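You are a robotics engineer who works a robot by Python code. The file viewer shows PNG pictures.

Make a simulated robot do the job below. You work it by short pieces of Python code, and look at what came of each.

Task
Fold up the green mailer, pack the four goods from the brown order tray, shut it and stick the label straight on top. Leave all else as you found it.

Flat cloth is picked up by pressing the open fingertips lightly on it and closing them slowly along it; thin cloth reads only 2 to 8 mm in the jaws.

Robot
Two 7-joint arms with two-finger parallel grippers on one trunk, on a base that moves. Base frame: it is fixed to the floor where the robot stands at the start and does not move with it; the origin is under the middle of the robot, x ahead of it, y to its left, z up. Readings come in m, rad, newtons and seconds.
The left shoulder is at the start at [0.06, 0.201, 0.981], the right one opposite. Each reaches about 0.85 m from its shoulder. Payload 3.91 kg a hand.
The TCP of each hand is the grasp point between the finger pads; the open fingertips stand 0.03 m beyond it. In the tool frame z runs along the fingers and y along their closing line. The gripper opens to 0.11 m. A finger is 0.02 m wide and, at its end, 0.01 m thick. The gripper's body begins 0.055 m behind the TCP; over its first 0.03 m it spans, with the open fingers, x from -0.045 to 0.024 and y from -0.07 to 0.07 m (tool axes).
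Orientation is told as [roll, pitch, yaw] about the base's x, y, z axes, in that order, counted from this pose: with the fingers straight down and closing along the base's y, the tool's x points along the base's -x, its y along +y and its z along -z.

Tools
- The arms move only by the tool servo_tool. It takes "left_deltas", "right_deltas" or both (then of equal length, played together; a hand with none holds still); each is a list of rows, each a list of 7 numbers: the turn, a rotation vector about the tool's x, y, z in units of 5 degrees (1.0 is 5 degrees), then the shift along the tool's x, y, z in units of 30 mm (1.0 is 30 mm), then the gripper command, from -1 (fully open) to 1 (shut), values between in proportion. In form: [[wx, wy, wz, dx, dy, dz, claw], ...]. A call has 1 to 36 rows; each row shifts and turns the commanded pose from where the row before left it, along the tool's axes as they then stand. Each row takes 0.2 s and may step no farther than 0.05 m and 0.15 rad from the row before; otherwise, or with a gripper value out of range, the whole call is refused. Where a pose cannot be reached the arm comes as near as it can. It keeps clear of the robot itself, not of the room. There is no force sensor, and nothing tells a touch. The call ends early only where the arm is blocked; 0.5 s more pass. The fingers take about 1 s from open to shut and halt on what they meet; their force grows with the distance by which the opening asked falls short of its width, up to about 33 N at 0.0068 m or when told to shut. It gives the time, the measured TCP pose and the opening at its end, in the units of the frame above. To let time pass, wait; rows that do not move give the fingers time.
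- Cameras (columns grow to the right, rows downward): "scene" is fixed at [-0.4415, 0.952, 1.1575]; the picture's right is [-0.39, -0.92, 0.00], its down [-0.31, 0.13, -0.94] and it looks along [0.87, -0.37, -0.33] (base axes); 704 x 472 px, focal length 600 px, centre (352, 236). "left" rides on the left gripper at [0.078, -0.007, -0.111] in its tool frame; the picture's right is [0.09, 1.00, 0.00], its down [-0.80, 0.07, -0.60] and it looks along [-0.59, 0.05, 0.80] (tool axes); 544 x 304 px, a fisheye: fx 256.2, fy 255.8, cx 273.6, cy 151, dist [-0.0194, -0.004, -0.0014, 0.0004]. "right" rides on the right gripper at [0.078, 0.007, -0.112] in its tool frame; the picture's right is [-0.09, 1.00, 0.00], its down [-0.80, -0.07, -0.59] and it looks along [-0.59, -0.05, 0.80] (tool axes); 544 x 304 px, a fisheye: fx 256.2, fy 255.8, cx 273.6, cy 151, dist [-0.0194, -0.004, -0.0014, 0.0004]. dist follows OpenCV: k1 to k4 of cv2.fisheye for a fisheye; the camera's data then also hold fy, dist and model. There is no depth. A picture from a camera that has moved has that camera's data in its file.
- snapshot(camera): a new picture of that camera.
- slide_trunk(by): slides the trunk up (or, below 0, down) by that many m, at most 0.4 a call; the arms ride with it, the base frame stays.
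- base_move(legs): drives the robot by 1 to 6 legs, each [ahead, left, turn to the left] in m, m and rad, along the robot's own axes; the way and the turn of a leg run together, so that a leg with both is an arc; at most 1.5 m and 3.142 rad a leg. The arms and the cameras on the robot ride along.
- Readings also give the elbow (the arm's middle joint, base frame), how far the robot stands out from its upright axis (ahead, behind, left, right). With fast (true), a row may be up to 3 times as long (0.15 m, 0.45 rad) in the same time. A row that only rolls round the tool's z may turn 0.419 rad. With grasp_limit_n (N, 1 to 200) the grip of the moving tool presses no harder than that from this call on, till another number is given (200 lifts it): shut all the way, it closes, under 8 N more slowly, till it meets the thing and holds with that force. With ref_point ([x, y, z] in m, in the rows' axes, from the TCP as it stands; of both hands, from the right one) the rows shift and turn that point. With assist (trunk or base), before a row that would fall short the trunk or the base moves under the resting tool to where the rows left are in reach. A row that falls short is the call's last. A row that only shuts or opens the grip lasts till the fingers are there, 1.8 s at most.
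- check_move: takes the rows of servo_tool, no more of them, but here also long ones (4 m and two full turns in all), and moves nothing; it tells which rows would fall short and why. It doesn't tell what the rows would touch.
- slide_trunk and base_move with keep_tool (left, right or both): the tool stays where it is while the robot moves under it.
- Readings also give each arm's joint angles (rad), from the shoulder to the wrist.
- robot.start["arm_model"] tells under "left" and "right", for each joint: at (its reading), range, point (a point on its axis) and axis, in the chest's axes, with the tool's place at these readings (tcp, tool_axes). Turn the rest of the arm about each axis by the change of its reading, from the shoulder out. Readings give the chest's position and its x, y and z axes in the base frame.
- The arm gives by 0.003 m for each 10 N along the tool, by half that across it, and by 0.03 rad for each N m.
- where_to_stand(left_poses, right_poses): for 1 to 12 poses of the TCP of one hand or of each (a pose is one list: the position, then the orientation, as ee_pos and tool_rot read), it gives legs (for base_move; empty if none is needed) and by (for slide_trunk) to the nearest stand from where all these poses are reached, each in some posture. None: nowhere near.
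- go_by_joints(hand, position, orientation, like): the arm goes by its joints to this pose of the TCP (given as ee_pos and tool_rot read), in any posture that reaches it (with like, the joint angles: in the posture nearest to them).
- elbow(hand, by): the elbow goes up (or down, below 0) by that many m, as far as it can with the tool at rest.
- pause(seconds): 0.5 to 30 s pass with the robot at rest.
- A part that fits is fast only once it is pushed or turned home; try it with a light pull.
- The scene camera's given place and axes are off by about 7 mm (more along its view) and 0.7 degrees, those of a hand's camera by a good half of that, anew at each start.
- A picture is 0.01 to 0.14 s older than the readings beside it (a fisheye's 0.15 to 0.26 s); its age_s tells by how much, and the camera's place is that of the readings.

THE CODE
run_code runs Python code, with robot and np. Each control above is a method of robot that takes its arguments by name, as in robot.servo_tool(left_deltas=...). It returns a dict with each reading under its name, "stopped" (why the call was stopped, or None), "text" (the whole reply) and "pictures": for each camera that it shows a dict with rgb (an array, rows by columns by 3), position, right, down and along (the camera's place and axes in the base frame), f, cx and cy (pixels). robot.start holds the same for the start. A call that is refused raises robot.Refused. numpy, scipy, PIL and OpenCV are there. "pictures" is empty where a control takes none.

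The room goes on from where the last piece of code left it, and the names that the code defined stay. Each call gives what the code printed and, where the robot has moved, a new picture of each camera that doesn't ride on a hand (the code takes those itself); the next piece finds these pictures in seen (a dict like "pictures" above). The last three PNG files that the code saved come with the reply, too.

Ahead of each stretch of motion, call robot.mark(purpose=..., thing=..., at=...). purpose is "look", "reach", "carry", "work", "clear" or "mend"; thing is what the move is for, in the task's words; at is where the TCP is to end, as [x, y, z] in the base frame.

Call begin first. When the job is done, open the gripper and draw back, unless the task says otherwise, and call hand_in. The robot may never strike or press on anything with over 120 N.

Request:
begin()

```text
The code runs in /workdir/runs/start0.
time: 0.0
left_ee_pos: [0.321, 0.3644, 0.9699]
left_tool_rot: [0.0, 0.003, 0.0]
left_width: 0.1099
left_joint angles: [0.311, -0.066, -0.009, 1.96, -0.363, 1.159, -0.187]
left_elbow: [0.0353, 0.3137, 1.2988]
right_ee_pos: [0.375, 0.0414, 1.0242]
right_tool_rot: [0.001, 0.0, -0.001]
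right_width: 0.11
right_joint angles: [-0.393, 0.576, 0.578, 1.534, -0.511, 1.438, 1.091]
right_elbow: [0.23, -0.2341, 1.2709]
trunk travel left (down, up): [-0.425, 0.165]
robot x, y, heading: [0.0003, 0.0001, 0.002]
stands out: [0.425, 0.287, 0.435, 0.301]
chest position: [0.0014, 0.0009, 0.9802]
chest axes: [[1.0, 0.0, -0.0013], [0.0, 1.0, -0.0008], [0.0013, 0.0008, 1.0]]
at 0 s; pictures: scene
```

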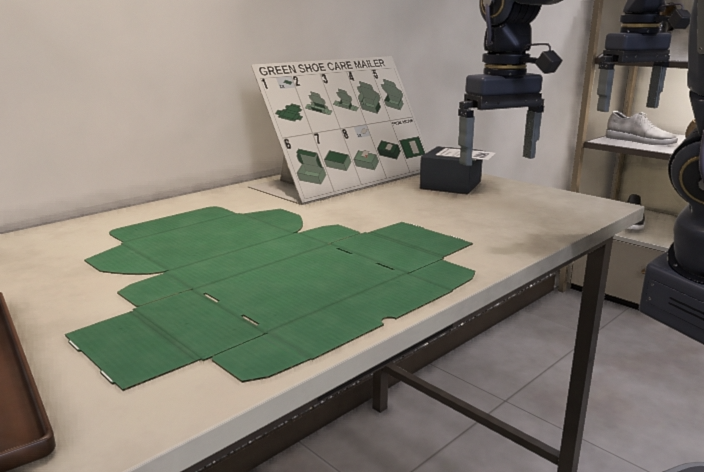

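```python
from PIL import Image
import cv2, json
print(robot.start.keys())
print(robot.start['text'])
print(robot.start['arm_model'])
P={}
for c in ['scene','left','right']:
    r=robot.snapshot(camera=c)
    p=r['pictures'][c]; P[c]=p
    print(c,{k:v for k,v in p.items() if k!='rgb'})
    im=Image.fromarray(p['rgb']); im=im.resize((im.width*2,im.height*2),Image.LANCZOS); im.save(f'{c}0.png')
```

```text
dict_keys(['stopped', 'text', 'time', 'left_ee_pos', 'left_tool_rot', 'left_width', 'left_joint angles', 'left_elbow', 'right_ee_pos', 'right_tool_rot', 'right_width', 'right_joint angles', 'right_elbow', 'trunk travel left (down, up)', 'robot x, y, heading', 'stands out', 'chest position', 'chest axes', 'pictures', 'arm_model'])
time: 0.0
left_ee_pos: [0.321, 0.3644, 0.9699]
left_tool_rot: [0.0, 0.003, 0.0]
left_width: 0.1099
left_joint angles: [0.311, -0.066, -0.009, 1.96, -0.363, 1.159, -0.187]
left_elbow: [0.0353, 0.3137, 1.2988]
right_ee_pos: [0.375, 0.0414, 1.0242]
right_tool_rot: [0.001, 0.0, -0.001]
right_width: 0.11
right_joint angles: [-0.393, 0.576, 0.578, 1.534, -0.511, 1.438, 1.091]
right_elbow: [0.23, -0.2341, 1.2709]
trunk travel left (down, up): [-0.425, 0.165]
robot x, y, heading: [0.0003, 0.0001, 0.002]
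stands out: [0.425, 0.287, 0.435, 0.301]
chest position: [0.0014, 0.0009, 0.9802]
chest axes: [[1.0, 0.0, -0.0013], [0.0, 1.0, -0.0008], [0.0013, 0.0008, 1.0]]
{'left': {'at': [0.31032, -0.0658, -0.00838, 1.95948, -0.36373, 1.1589, -0.18675], 'range': [[-2.25147, 2.25147], [-1.46608, 2.05949], [-2.56563, 2.56563], [0.03491, 2.6529], [-2.86234, 2.86234], [-2.00713, 2.00713], [-3.00197, 3.00197]], 'point': [[0.0589, 0.1455, -0.1508], [0.0587, 0.2006, 0.0005], [0.0523, 0.2333, 0.0962], [0.0372, 0.3096, 0.3197], [0.1271, 0.3266, 0.2799], [0.3183, 0.3628, 0.1953], [0.3184, 0.3629, 0.1253]], 'axis': [[-0.0012, 0.3421, 0.9397], [-0.3049, 0.8948, -0.3262], [0.0638, -0.3225, -0.9444], [-0.3129, 0.8921, -0.3258], [-0.9011, -0.1705, 0.3986], [-0.1856, 0.9826, 0.0005], [-0.0017, -0.0009, 1.0]], 'slides': [False, False, False, False, False, False, False], 'tcp': [0.3187, 0.363, -0.0097], 'tool_axes': [[-1.0, 0.0, -0.0017], [0.0, 1.0, 0.0009], [0.0017, 0.0009, -1.0]]}, 'right': {'at': [-0.39183, 0.57666, 0.57753, 1.53362, -0.51191, 1.43763, 1.09031], 'range': [[-2.25147, 2.25147], [-1.46608, 2.05949], [-2.56563, 2.56563], [0.03491, 2.6529], [-2.86234, 2.86234], [-2.00713, 2.00713], [-3.00197, 3.00197]], 'point': [[0.0589, -0.1469, -0.151], [0.0587, -0.2022, 0.0001], [0.1097, -0.2116, 0.0873], [0.2287, -0.2335, 0.2906], [0.2745, -0.1458, 0.2776], [0.372, 0.0407, 0.2499], [0.3721, 0.0408, 0.1799]], 'axis': [[0.0012, 0.3437, -0.9391], [-0.3824, 0.8679, 0.3171], [0.5028, -0.0925, 0.8595], [-0.7436, 0.4607, 0.4846], [0.4592, 0.8787, -0.1307], [-0.8864, 0.463, -0.0012], [0.0021, 0.0014, -1.0]], 'slides': [False, False, False, False, False, False, False], 'tcp': [0.3724, 0.0409, 0.0449], 'tool_axes': [[-1.0, 0.0009, -0.0021], [0.0009, 1.0, 0.0014], [0.0021, 0.0014, -1.0]]}}
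scene {'position': array([-0.4415,  0.952 ,  1.1575]), 'right': array([-0.3933, -0.9194,  0.    ]), 'down': array([-0.3068,  0.1312, -0.9427]), 'along': array([ 0.8667, -0.3708, -0.3337]), 'f': 600.1, 'cx': 352.0, 'cy': 236.0, 'age_s': 0.105}
left {'position': array([0.2441, 0.3575, 1.08  ]), 'right': array([-8.720e-02,  9.962e-01, -5.000e-04]), 'down': array([0.8009, 0.0704, 0.5946]), 'along': array([ 0.5924,  0.0514, -0.8041]), 'f': 256.2, 'cx': 273.6, 'cy': 151.0, 'fy': 255.8, 'dist': array([-0.0194, -0.004 , -0.0014,  0.0004]), 'model': 'fisheye', 'age_s': 0.202}
right {'position': array([0.2969, 0.0501, 1.1352]), 'right': array([ 8.93e-02,  9.96e-01, -2.00e-04]), 'down': array([ 0.8012, -0.0717,  0.5941]), 'along': array([ 0.5917, -0.0532, -0.8044]), 'f': 256.2, 'cx': 273.6, 'cy': 151.0, 'fy': 255.8, 'dist': array([-0.0194, -0.004 , -0.0014,  0.0004]), 'model': 'fisheye', 'age_s': 0.191}
at 0 s; pictures: scene0.png, left0.png, right0.png
```

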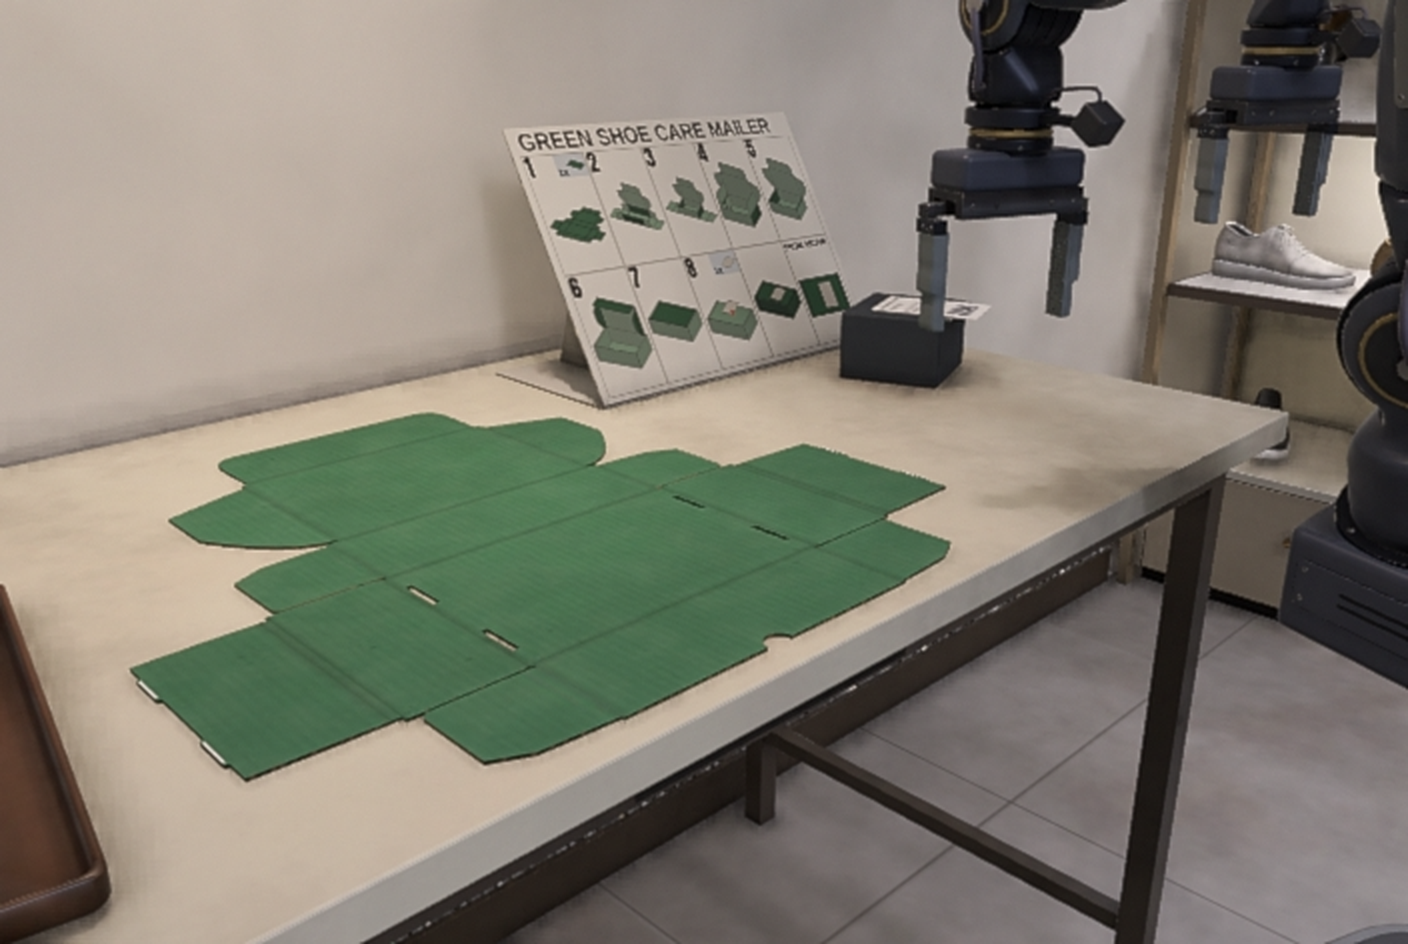

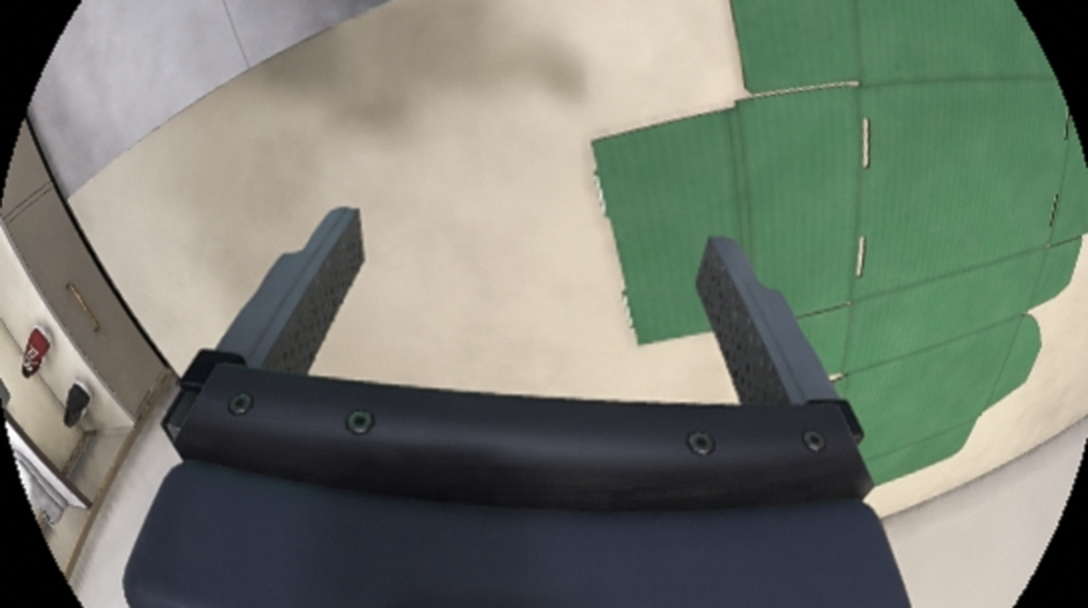

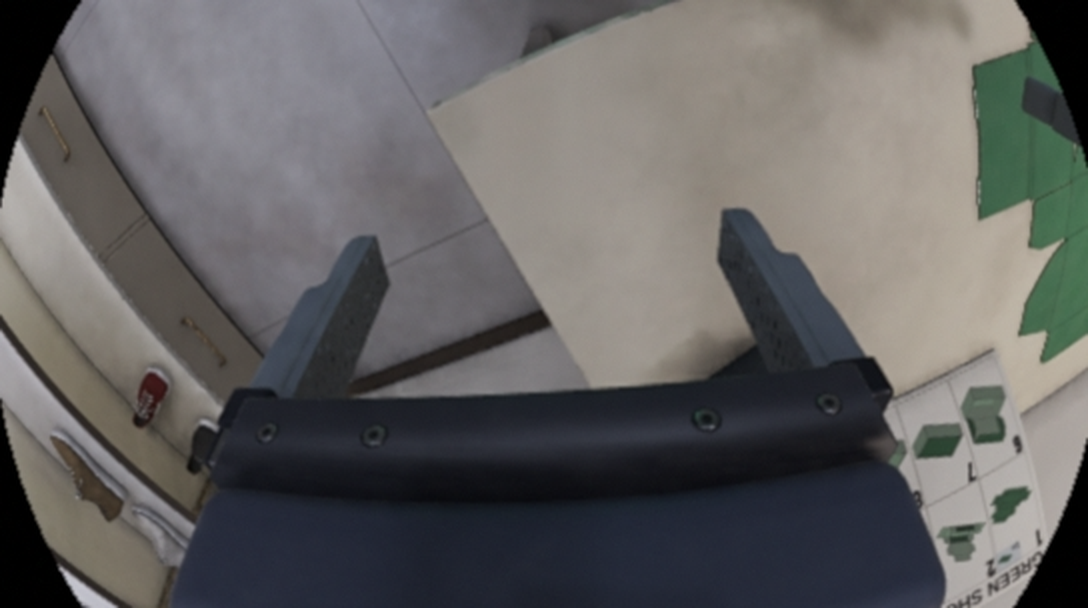

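```python
def crop(p,x0,y0,x1,y1,s,name,grid=False):
    a=p['rgb'] if isinstance(p,dict) else p
    im=Image.fromarray(a[y0:y1,x0:x1]).resize(((x1-x0)*s,(y1-y0)*s),Image.BICUBIC)
    im=np.array(im)
    if grid:
        st=grid
        for x in range((x0//st+1)*st,x1,st):
            X=int((x-x0+0.5)*s); im[:8,X]=(255,255,0); cv2.putText(im,str(x),(X-12,20),0,0.4,(255,0,0),1)
        for y in range((y0//st+1)*st,y1,st):
            Y=int((y-y0+0.5)*s); im[Y,:8]=(255,255,0); cv2.putText(im,str(y),(10,Y+4),0,0.4,(255,0,0),1)
    Image.fromarray(im).save(name)
# average several frames
def avgsnap(c,n=6):
    ps=[robot.snapshot(camera=c)['pictures'][c] for i in range(n)]
    p=dict(ps[-1]); p['rgb']=np.mean([q['rgb'].astype(float) for q in ps],0).round().astype(np.uint8); return p
S0=avgsnap('scene',8); L0=avgsnap('left'); R0=avgsnap('right')
crop(S0,240,45,440,215,7,'a.png')
crop(R0,430,160,544,304,7,'b.png')
crop(S0,50,190,490,400,3,'c.png',20)
```

```text
at 0 s; pictures: a.png, b.png, c.png
```

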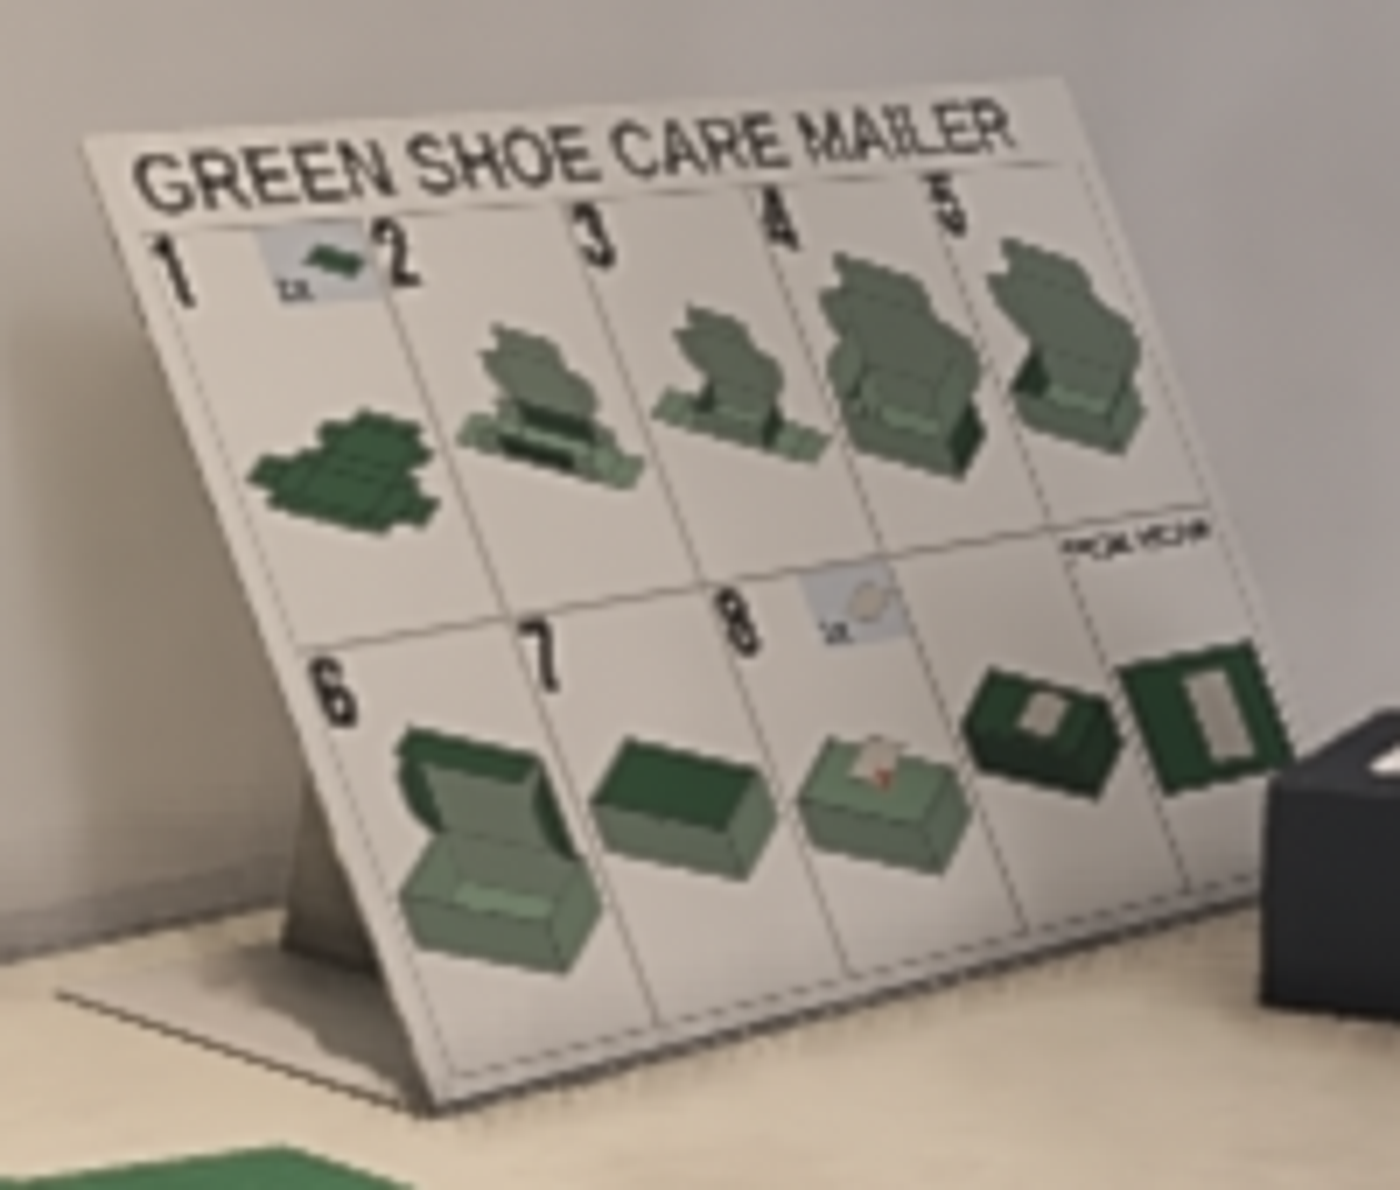

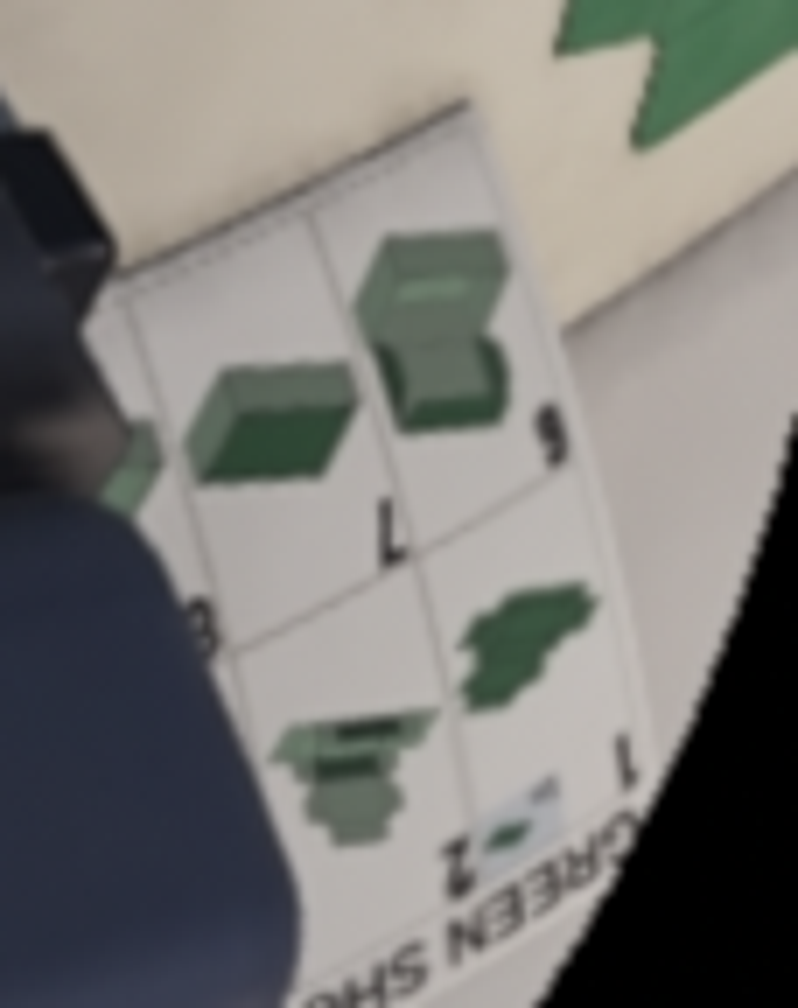

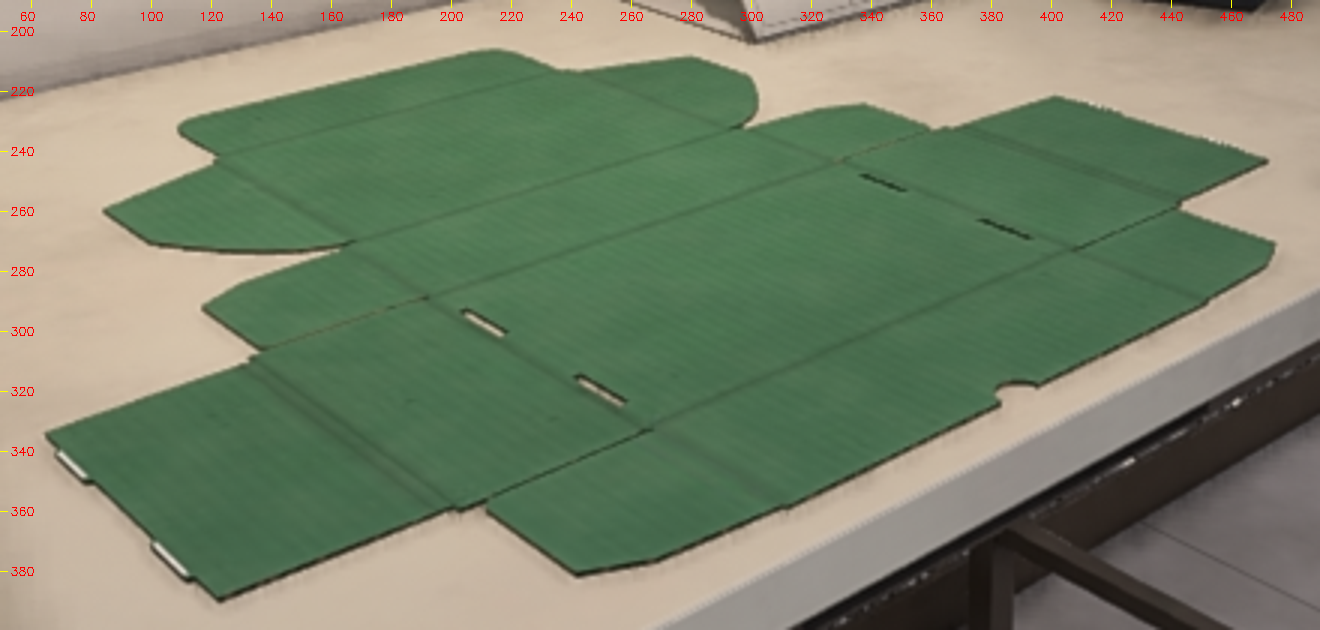

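```python
from scipy.spatial.transform import Rotation as Rot
from scipy.optimize import least_squares
def camR(p):
    M=np.array([p['right'],p['down'],p['along']]).T
    U,_,Vt=np.linalg.svd(M); return U@Vt
def ray(p,u,v):
    if 'dist' in p:
        x=(u-p['cx'])/p['f']; y=(v-p['cy'])/p['fy']; td=np.hypot(x,y); k=p['dist']; t=td
        for i in range(20):
            t=td/(1+k[0]*t**2+k[1]*t**4+k[2]*t**6+k[3]*t**8)
        d=np.array([np.sin(t)*x/max(td,1e-9),np.sin(t)*y/max(td,1e-9),np.cos(t)])
    else:
        d=np.array([(u-p['cx'])/p['f'],(v-p['cy'])/p['f'],1.]); d/=np.linalg.norm(d)
    return camR(p)@d
def proj(p,X):
    X=np.atleast_2d(X); c=(X-p['position'])@camR(p)
    if 'dist' in p:
        r=np.hypot(c[:,0],c[:,1]); t=np.arctan2(r,c[:,2]); k=p['dist']
        td=t*(1+k[0]*t**2+k[1]*t**4+k[2]*t**6+k[3]*t**8)
        r=np.maximum(r,1e-9)
        return np.c_[p['cx']+p['f']*td*c[:,0]/r,p['cy']+p['fy']*td*c[:,1]/r]
    return np.c_[p['cx']+p['f']*c[:,0]/c[:,2],p['cy']+p['f']*c[:,1]/c[:,2]]
def onz(p,u,v,z):
    d=ray(p,u,v); return p['position']+d*(z-p['position'][2])/d[2]
def tri(obs):
    A=np.zeros((3,3)); b=np.zeros(3)
    for p,u,v in obs:
        d=ray(p,u,v); M=np.eye(3)-np.outer(d,d); A+=M; b+=M@p['position']
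    X=np.linalg.solve(A,b)
    return X,[np.round(proj(p,X)[0]-[u,v],1) for p,u,v in obs]
crop(L0,280,0,544,270,4,'a.png',20)
crop(R0,470,0,544,200,5,'b.png',20)
print(tri([(S0,472,243),(L0,296,70.5),(R0,487,33)]))
print(tri([(S0,401.5,221.5),(L0,319,172),(R0,490,109)]))
print(tri([(S0,408,272.5),(L0,429,41.5)]))
print(tri([(S0,329,243),(L0,425,152)]))
print(tri([(S0,643,206),(R0,215,55)]))
print(tri([(S0,301,203),(R0,497,174)]))
```

```text
(array([0.33539169, 0.39400216, 0.80963822]), [array([5. , 2.8]), array([3.4, 3.7]), array([1.4, 2. ])])
(array([0.48087909, 0.44947272, 0.80814355]), [array([4.5, 3.8]), array([3.9, 2.9]), array([0.6, 2.5])])
(array([0.27120358, 0.55117431, 0.80859536]), [array([4. , 2.7]), array([3.4, 4.7])])
(array([0.43450178, 0.61389232, 0.80665008]), [array([2.8, 3.6]), array([2.3, 4.1])])
(array([ 0.37582321, -0.02880139,  0.81708956]), [array([2.7, 0.4]), array([2.8, 2.4])])
(array([0.66707263, 0.58627176, 0.8090777 ]), [array([1.6, 3.5]), array([1.4, 2.5])])
at 0 s; pictures: a.png, b.png
```

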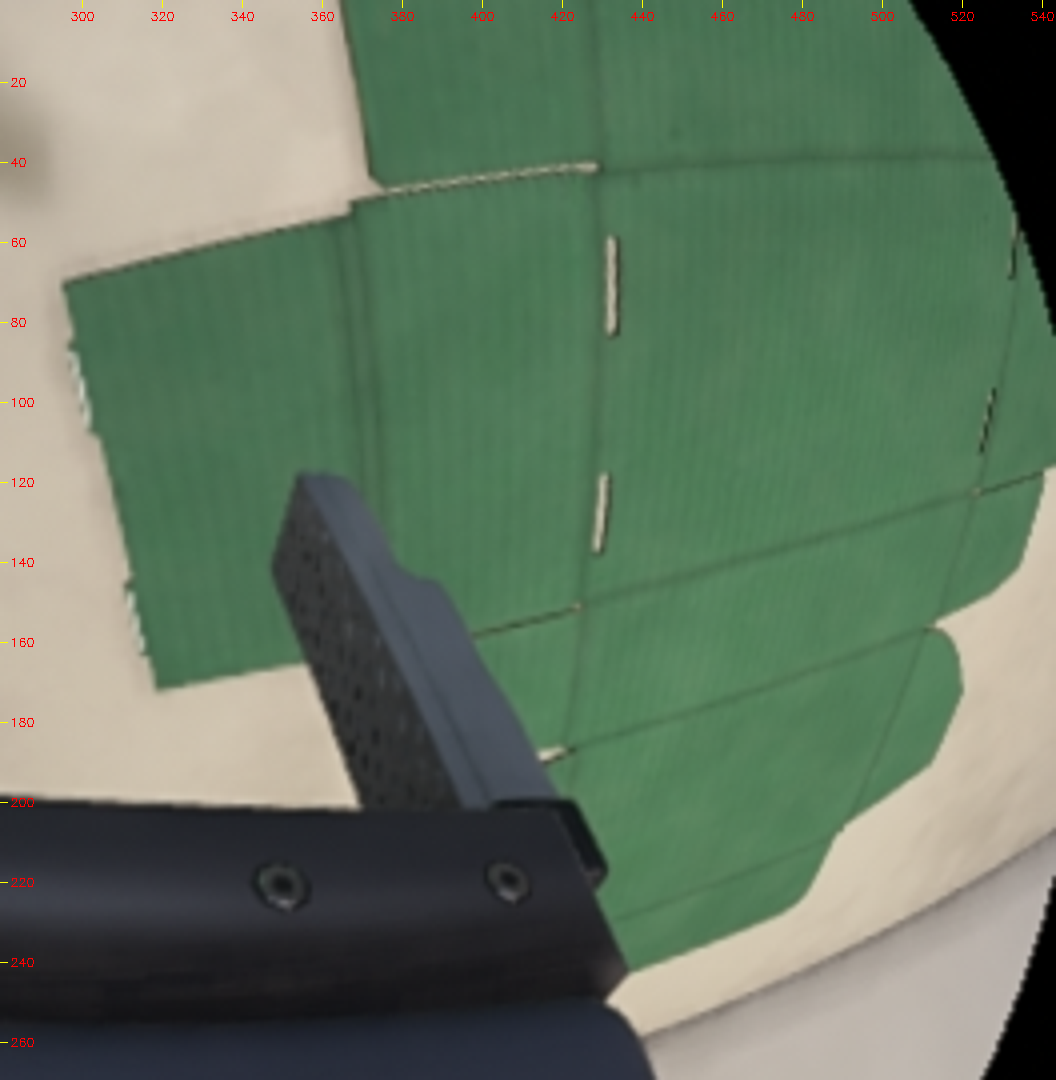

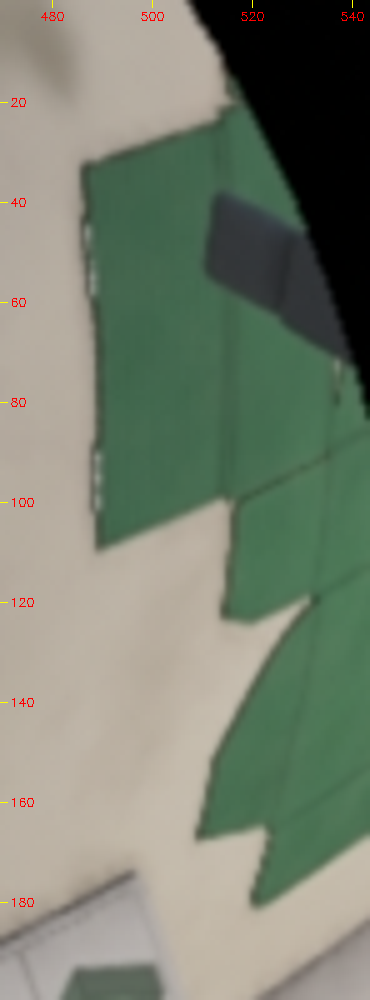

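```python
def topview(p,z,x0,x1,y0,y1,res=0.001,name=None,O=None,ang=0,grid=0.05):
    # image: up = +x', left = +y'
    xs=np.arange(x1,x0,-res); ys=np.arange(y1,y0,-res)
    Y,X=np.meshgrid(ys,xs)
    c,s=np.cos(ang),np.sin(ang); O=np.zeros(2) if O is None else O
    W=np.c_[(O[0]+c*X-s*Y).ravel(),(O[1]+s*X+c*Y).ravel(),np.full(X.size,z)]
    uv=proj(p,W); front=((W-p['position'])@camR(p))[:,2]>0.0
    uv[~front]=-10
    im=cv2.remap(p['rgb'],uv[:,0].reshape(X.shape).astype(np.float32),uv[:,1].reshape(X.shape).astype(np.float32),cv2.INTER_CUBIC)
    if grid:
        for x in np.arange(np.ceil(x0/grid)*grid,x1,grid):
            r=int(round((x1-x)/res)); 
            if r<im.shape[0]: im[r,::6]=(255,255,0); cv2.putText(im,f'{x:.2f}',(2,r-2),0,0.4,(255,0,0),1)
        for y in np.arange(np.ceil(y0/grid)*grid,y1,grid):
            r=int(round((y1-y)/res)); 
            if r<im.shape[1]: im[::6,r]=(255,255,0); cv2.putText(im,f'{y:.2f}',(r+2,12),0,0.4,(255,0,0),1)
    if name: Image.fromarray(im).save(name)
    return im
topview(S0,0.808,-0.2,1.0,-0.1,1.3,name='a.png',grid=0.1);
topview(L0,0.808,0.0,0.8,0.1,1.1,name='b.png',grid=0.1);
```

```text
at 0 s; pictures: a.png, b.png
```

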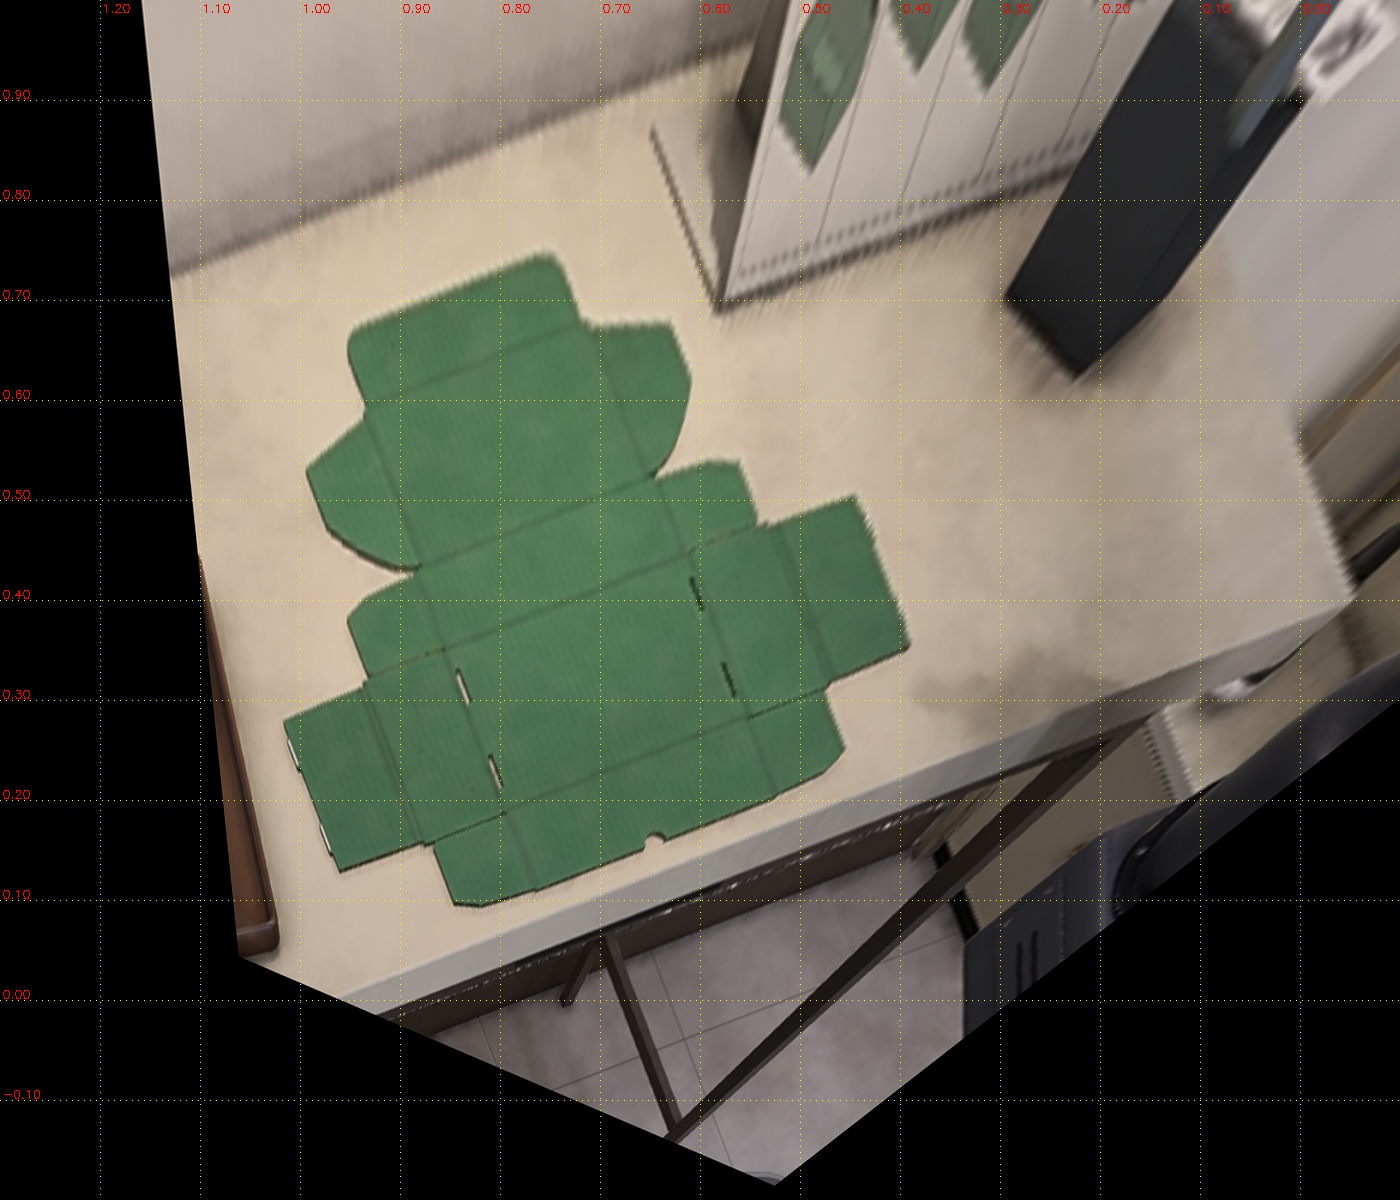

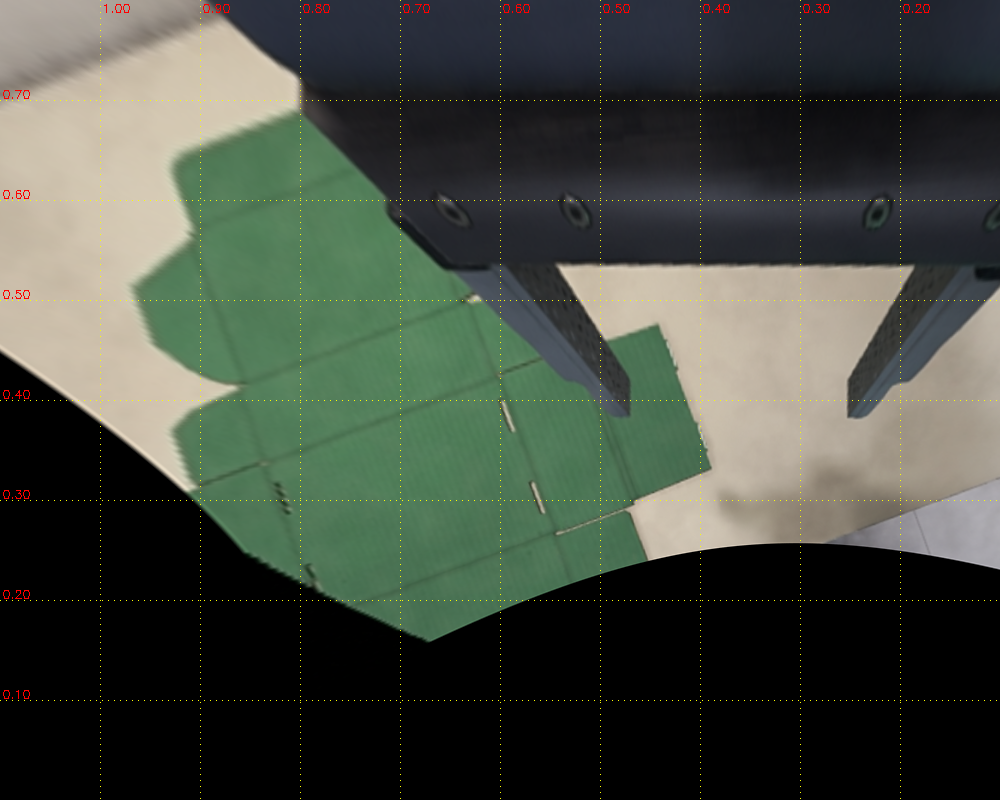

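```python
AM=robot.start['arm_model']
def fk(h,q,full=False):
    m=AM[h]; R=np.eye(3); t=np.zeros(3); pts=[];axs=[]
    for i in range(7):
        a=np.array(m['axis'][i]); a=a/np.linalg.norm(a); p=np.array(m['point'][i])
        pts.append(R@p+t); axs.append(R@a)
        Ri=Rot.from_rotvec(a*(q[i]-m['at'][i])).as_matrix()
        t=R@(p-Ri@p)+t; R=R@Ri
    tcp=R@np.array(m['tcp'])+t; Rt=R@np.array(m['tool_axes']).T
    return (tcp,Rt,np.array(pts),np.array(axs)) if full else (tcp,Rt)
R0T=np.diag([-1.,1,-1])
def rpy2R(r): return Rot.from_euler('xyz',r).as_matrix()@R0T
def R2rpy(R): return Rot.from_matrix(R@R0T.T).as_euler('xyz')
def ik(h,p,R,q0,it=60):
    rg=np.array(AM[h]['range']); q=np.array(q0,float); mid=rg.mean(1); half=(rg[:,1]-rg[:,0])/2
    for k in range(it):
        tcp,Rt,pts,axs=fk(h,q,True)
        e=np.r_[p-tcp,0.25*Rot.from_matrix(R@Rt.T).as_rotvec()]
        if np.linalg.norm(e)<2e-4: break
        J=np.r_[np.cross(axs,tcp-pts).T,0.25*axs.T]
        w=np.clip(1-(np.abs(q-mid)/half)**6,0.02,1)
        Jw=J*w
        dq=w*(Jw.T@np.linalg.solve(Jw@Jw.T+1e-4*np.eye(6),e))
        dq*=min(1,0.3/np.abs(dq).max())
        q=np.clip(q+dq,rg[:,0]+0.02,rg[:,1]-0.02)
    return q,np.linalg.norm(e)
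# tool orientation from pointing dir z and closing dir y
def TR(z,y):
    z=np.array(z,float); z/=np.linalg.norm(z); y=np.array(y,float); y-=z*(y@z); y/=np.linalg.norm(y); return np.c_[np.cross(y,z),y,z]
q0=AM['right']['at']
for zc in (0.98,1.08):
  for d in (0.46,0.52):
    out=[]
    for nm,(u,v,z),zz,yy in [('front',(-0.19,-0.05,0.84),(0,0,-1),(0,1,0)),('frontY',(-0.19,-0.05,0.84),(0,0,-1),(-1,0,0)),('frontT',(-0.19,-0.05,0.85),(1,0,-1),(0,1,0)),('side',(0,-0.33,0.84),(0,0,-1),(0,1,0)),('sideT',(0,-0.25,0.85),(0,1,-1),(0,1,0)),('sideT2',(0,-0.1,0.88),(0,-1,-1),(0,1,0)),('bear',(0.13,-0.22,0.84),(0,0,-1),(0,1,0)),('bearT',(0.15,-0.13,0.87),(-.6,0,-1),(0,1,0)),('lidflap',(0.27,-0.22,0.84),(0,0,-1),(0,1,0)),('pin',(0,0.05,0.84),(0,0,-1),(0,1,0))]:
        q,e=ik('right',np.array([u+d,v,z-zc]),TR(zz,yy),q0,150)
        out.append(f'{nm}:{e*1000:.0f}')
    print(zc,d,out)
print(robot.where_to_stand(left_poses=[[0.27,0.8,0.85,0,0,0.358]],right_poses=[[0.35,0.6,0.85,0,0,0.358]])['text'])
```

```text
0.98 0.46 ['front:0', 'frontY:0', 'frontT:0', 'side:0', 'sideT:0', 'sideT2:0', 'bear:0', 'bearT:22', 'lidflap:20', 'pin:0']
0.98 0.52 ['front:0', 'frontY:0', 'frontT:0', 'side:0', 'sideT:0', 'sideT2:0', 'bear:0', 'bearT:63', 'lidflap:67', 'pin:0']
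1.08 0.46 ['front:0', 'frontY:0', 'frontT:0', 'side:0', 'sideT:0', 'sideT2:0', 'bear:0', 'bearT:10', 'lidflap:18', 'pin:0']
1.08 0.52 ['front:0', 'frontY:0', 'frontT:0', 'side:0', 'sideT:0', 'sideT2:0', 'bear:0', 'bearT:58', 'lidflap:66', 'pin:0']
legs: [[0.15, 0.3, 0.0]]
by: 0.1
at 0 s; pictures: scene
```

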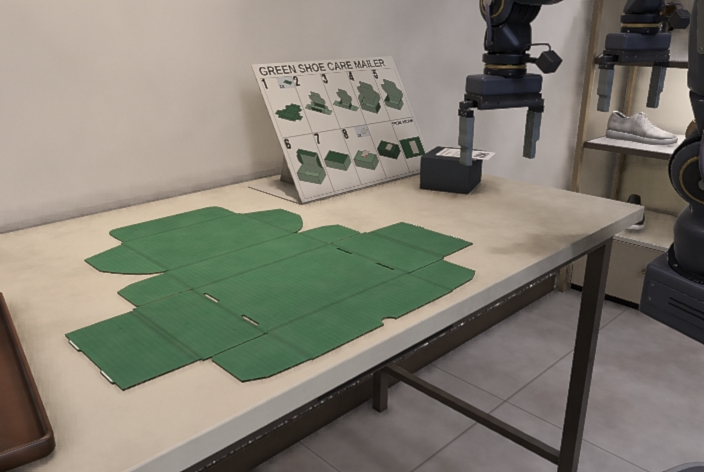

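```python
robot.mark(purpose='reach',thing='green mailer',at=[0.33,0.71,1.02])
r=robot.base_move(legs=[[0.022,0.3587,0.356]])
print(r['text'])
L1=avgsnap('left',4); R1=avgsnap('right',4); S1=avgsnap('scene',4)
def save(p,name,s=2):
    im=Image.fromarray(p['rgb']); im.resize((im.width*s,im.height*s),Image.LANCZOS).save(name)
save(L1,'a.png'); save(R1,'b.png')
ST1=r
```

```text
time: 2.6
left_ee_pos: [0.1233, 0.8081, 0.9683]
left_tool_rot: [-0.002, 0.002, 0.37]
left_width: 0.1099
left_joint angles: [0.311, -0.065, -0.009, 1.958, -0.363, 1.159, -0.188]
left_elbow: [-0.1198, 0.6583, 1.2997]
right_ee_pos: [0.2917, 0.5274, 1.0239]
right_tool_rot: [-0.003, 0.0, 0.371]
right_width: 0.11
right_joint angles: [-0.393, 0.576, 0.578, 1.532, -0.511, 1.44, 1.089]
right_elbow: [0.2579, 0.2196, 1.2695]
trunk travel left (down, up): [-0.425, 0.165]
robot x, y, heading: [-0.043, 0.3509, 0.365]
stands out: [0.426, 0.287, 0.435, 0.3]
chest position: [-0.0421, 0.3537, 0.9801]
chest axes: [[0.9323, 0.3616, -0.0013], [-0.3616, 0.9323, -0.001], [0.0009, 0.0014, 1.0]]
at 3 s; pictures: scene, a.png, b.png
```

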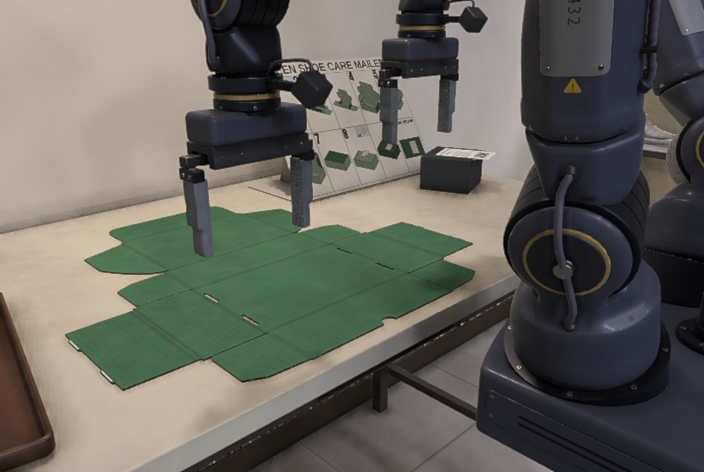

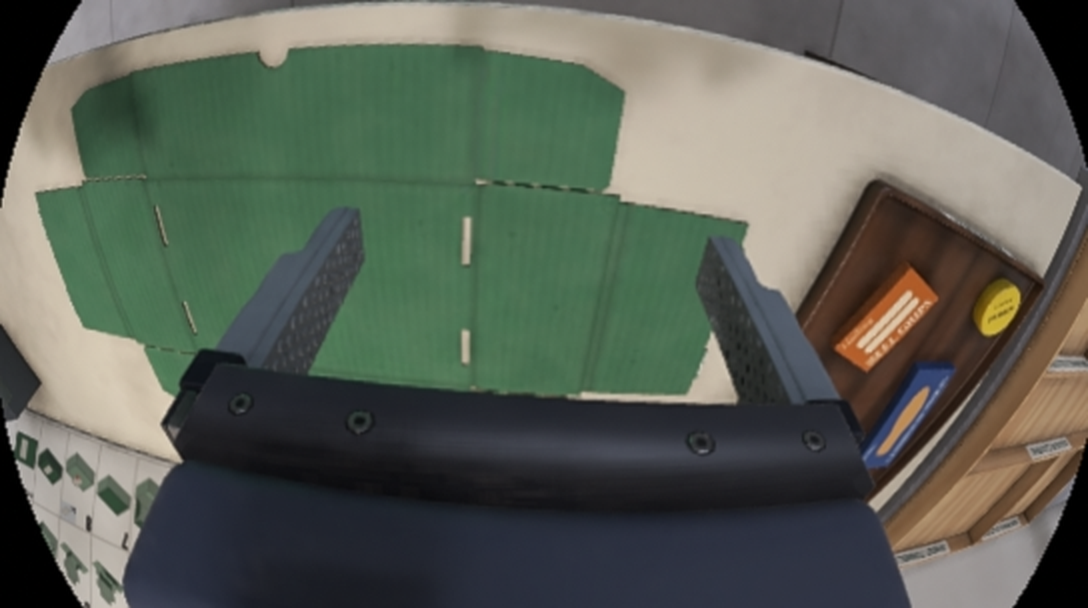

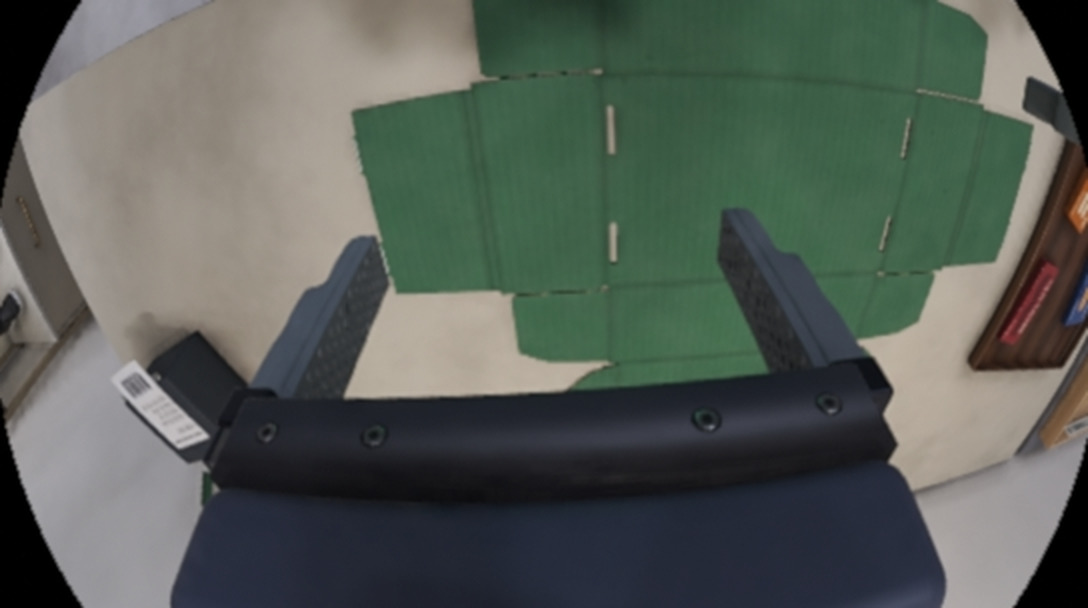

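```python
crop(L1,0,0,280,200,5,'a.png',20)
crop(L1,220,0,544,300,4,'b.png',20)
crop(R1,160,0,544,220,4,'c.png',20)
```

```text
at 3 s; pictures: a.png, b.png, c.png
```

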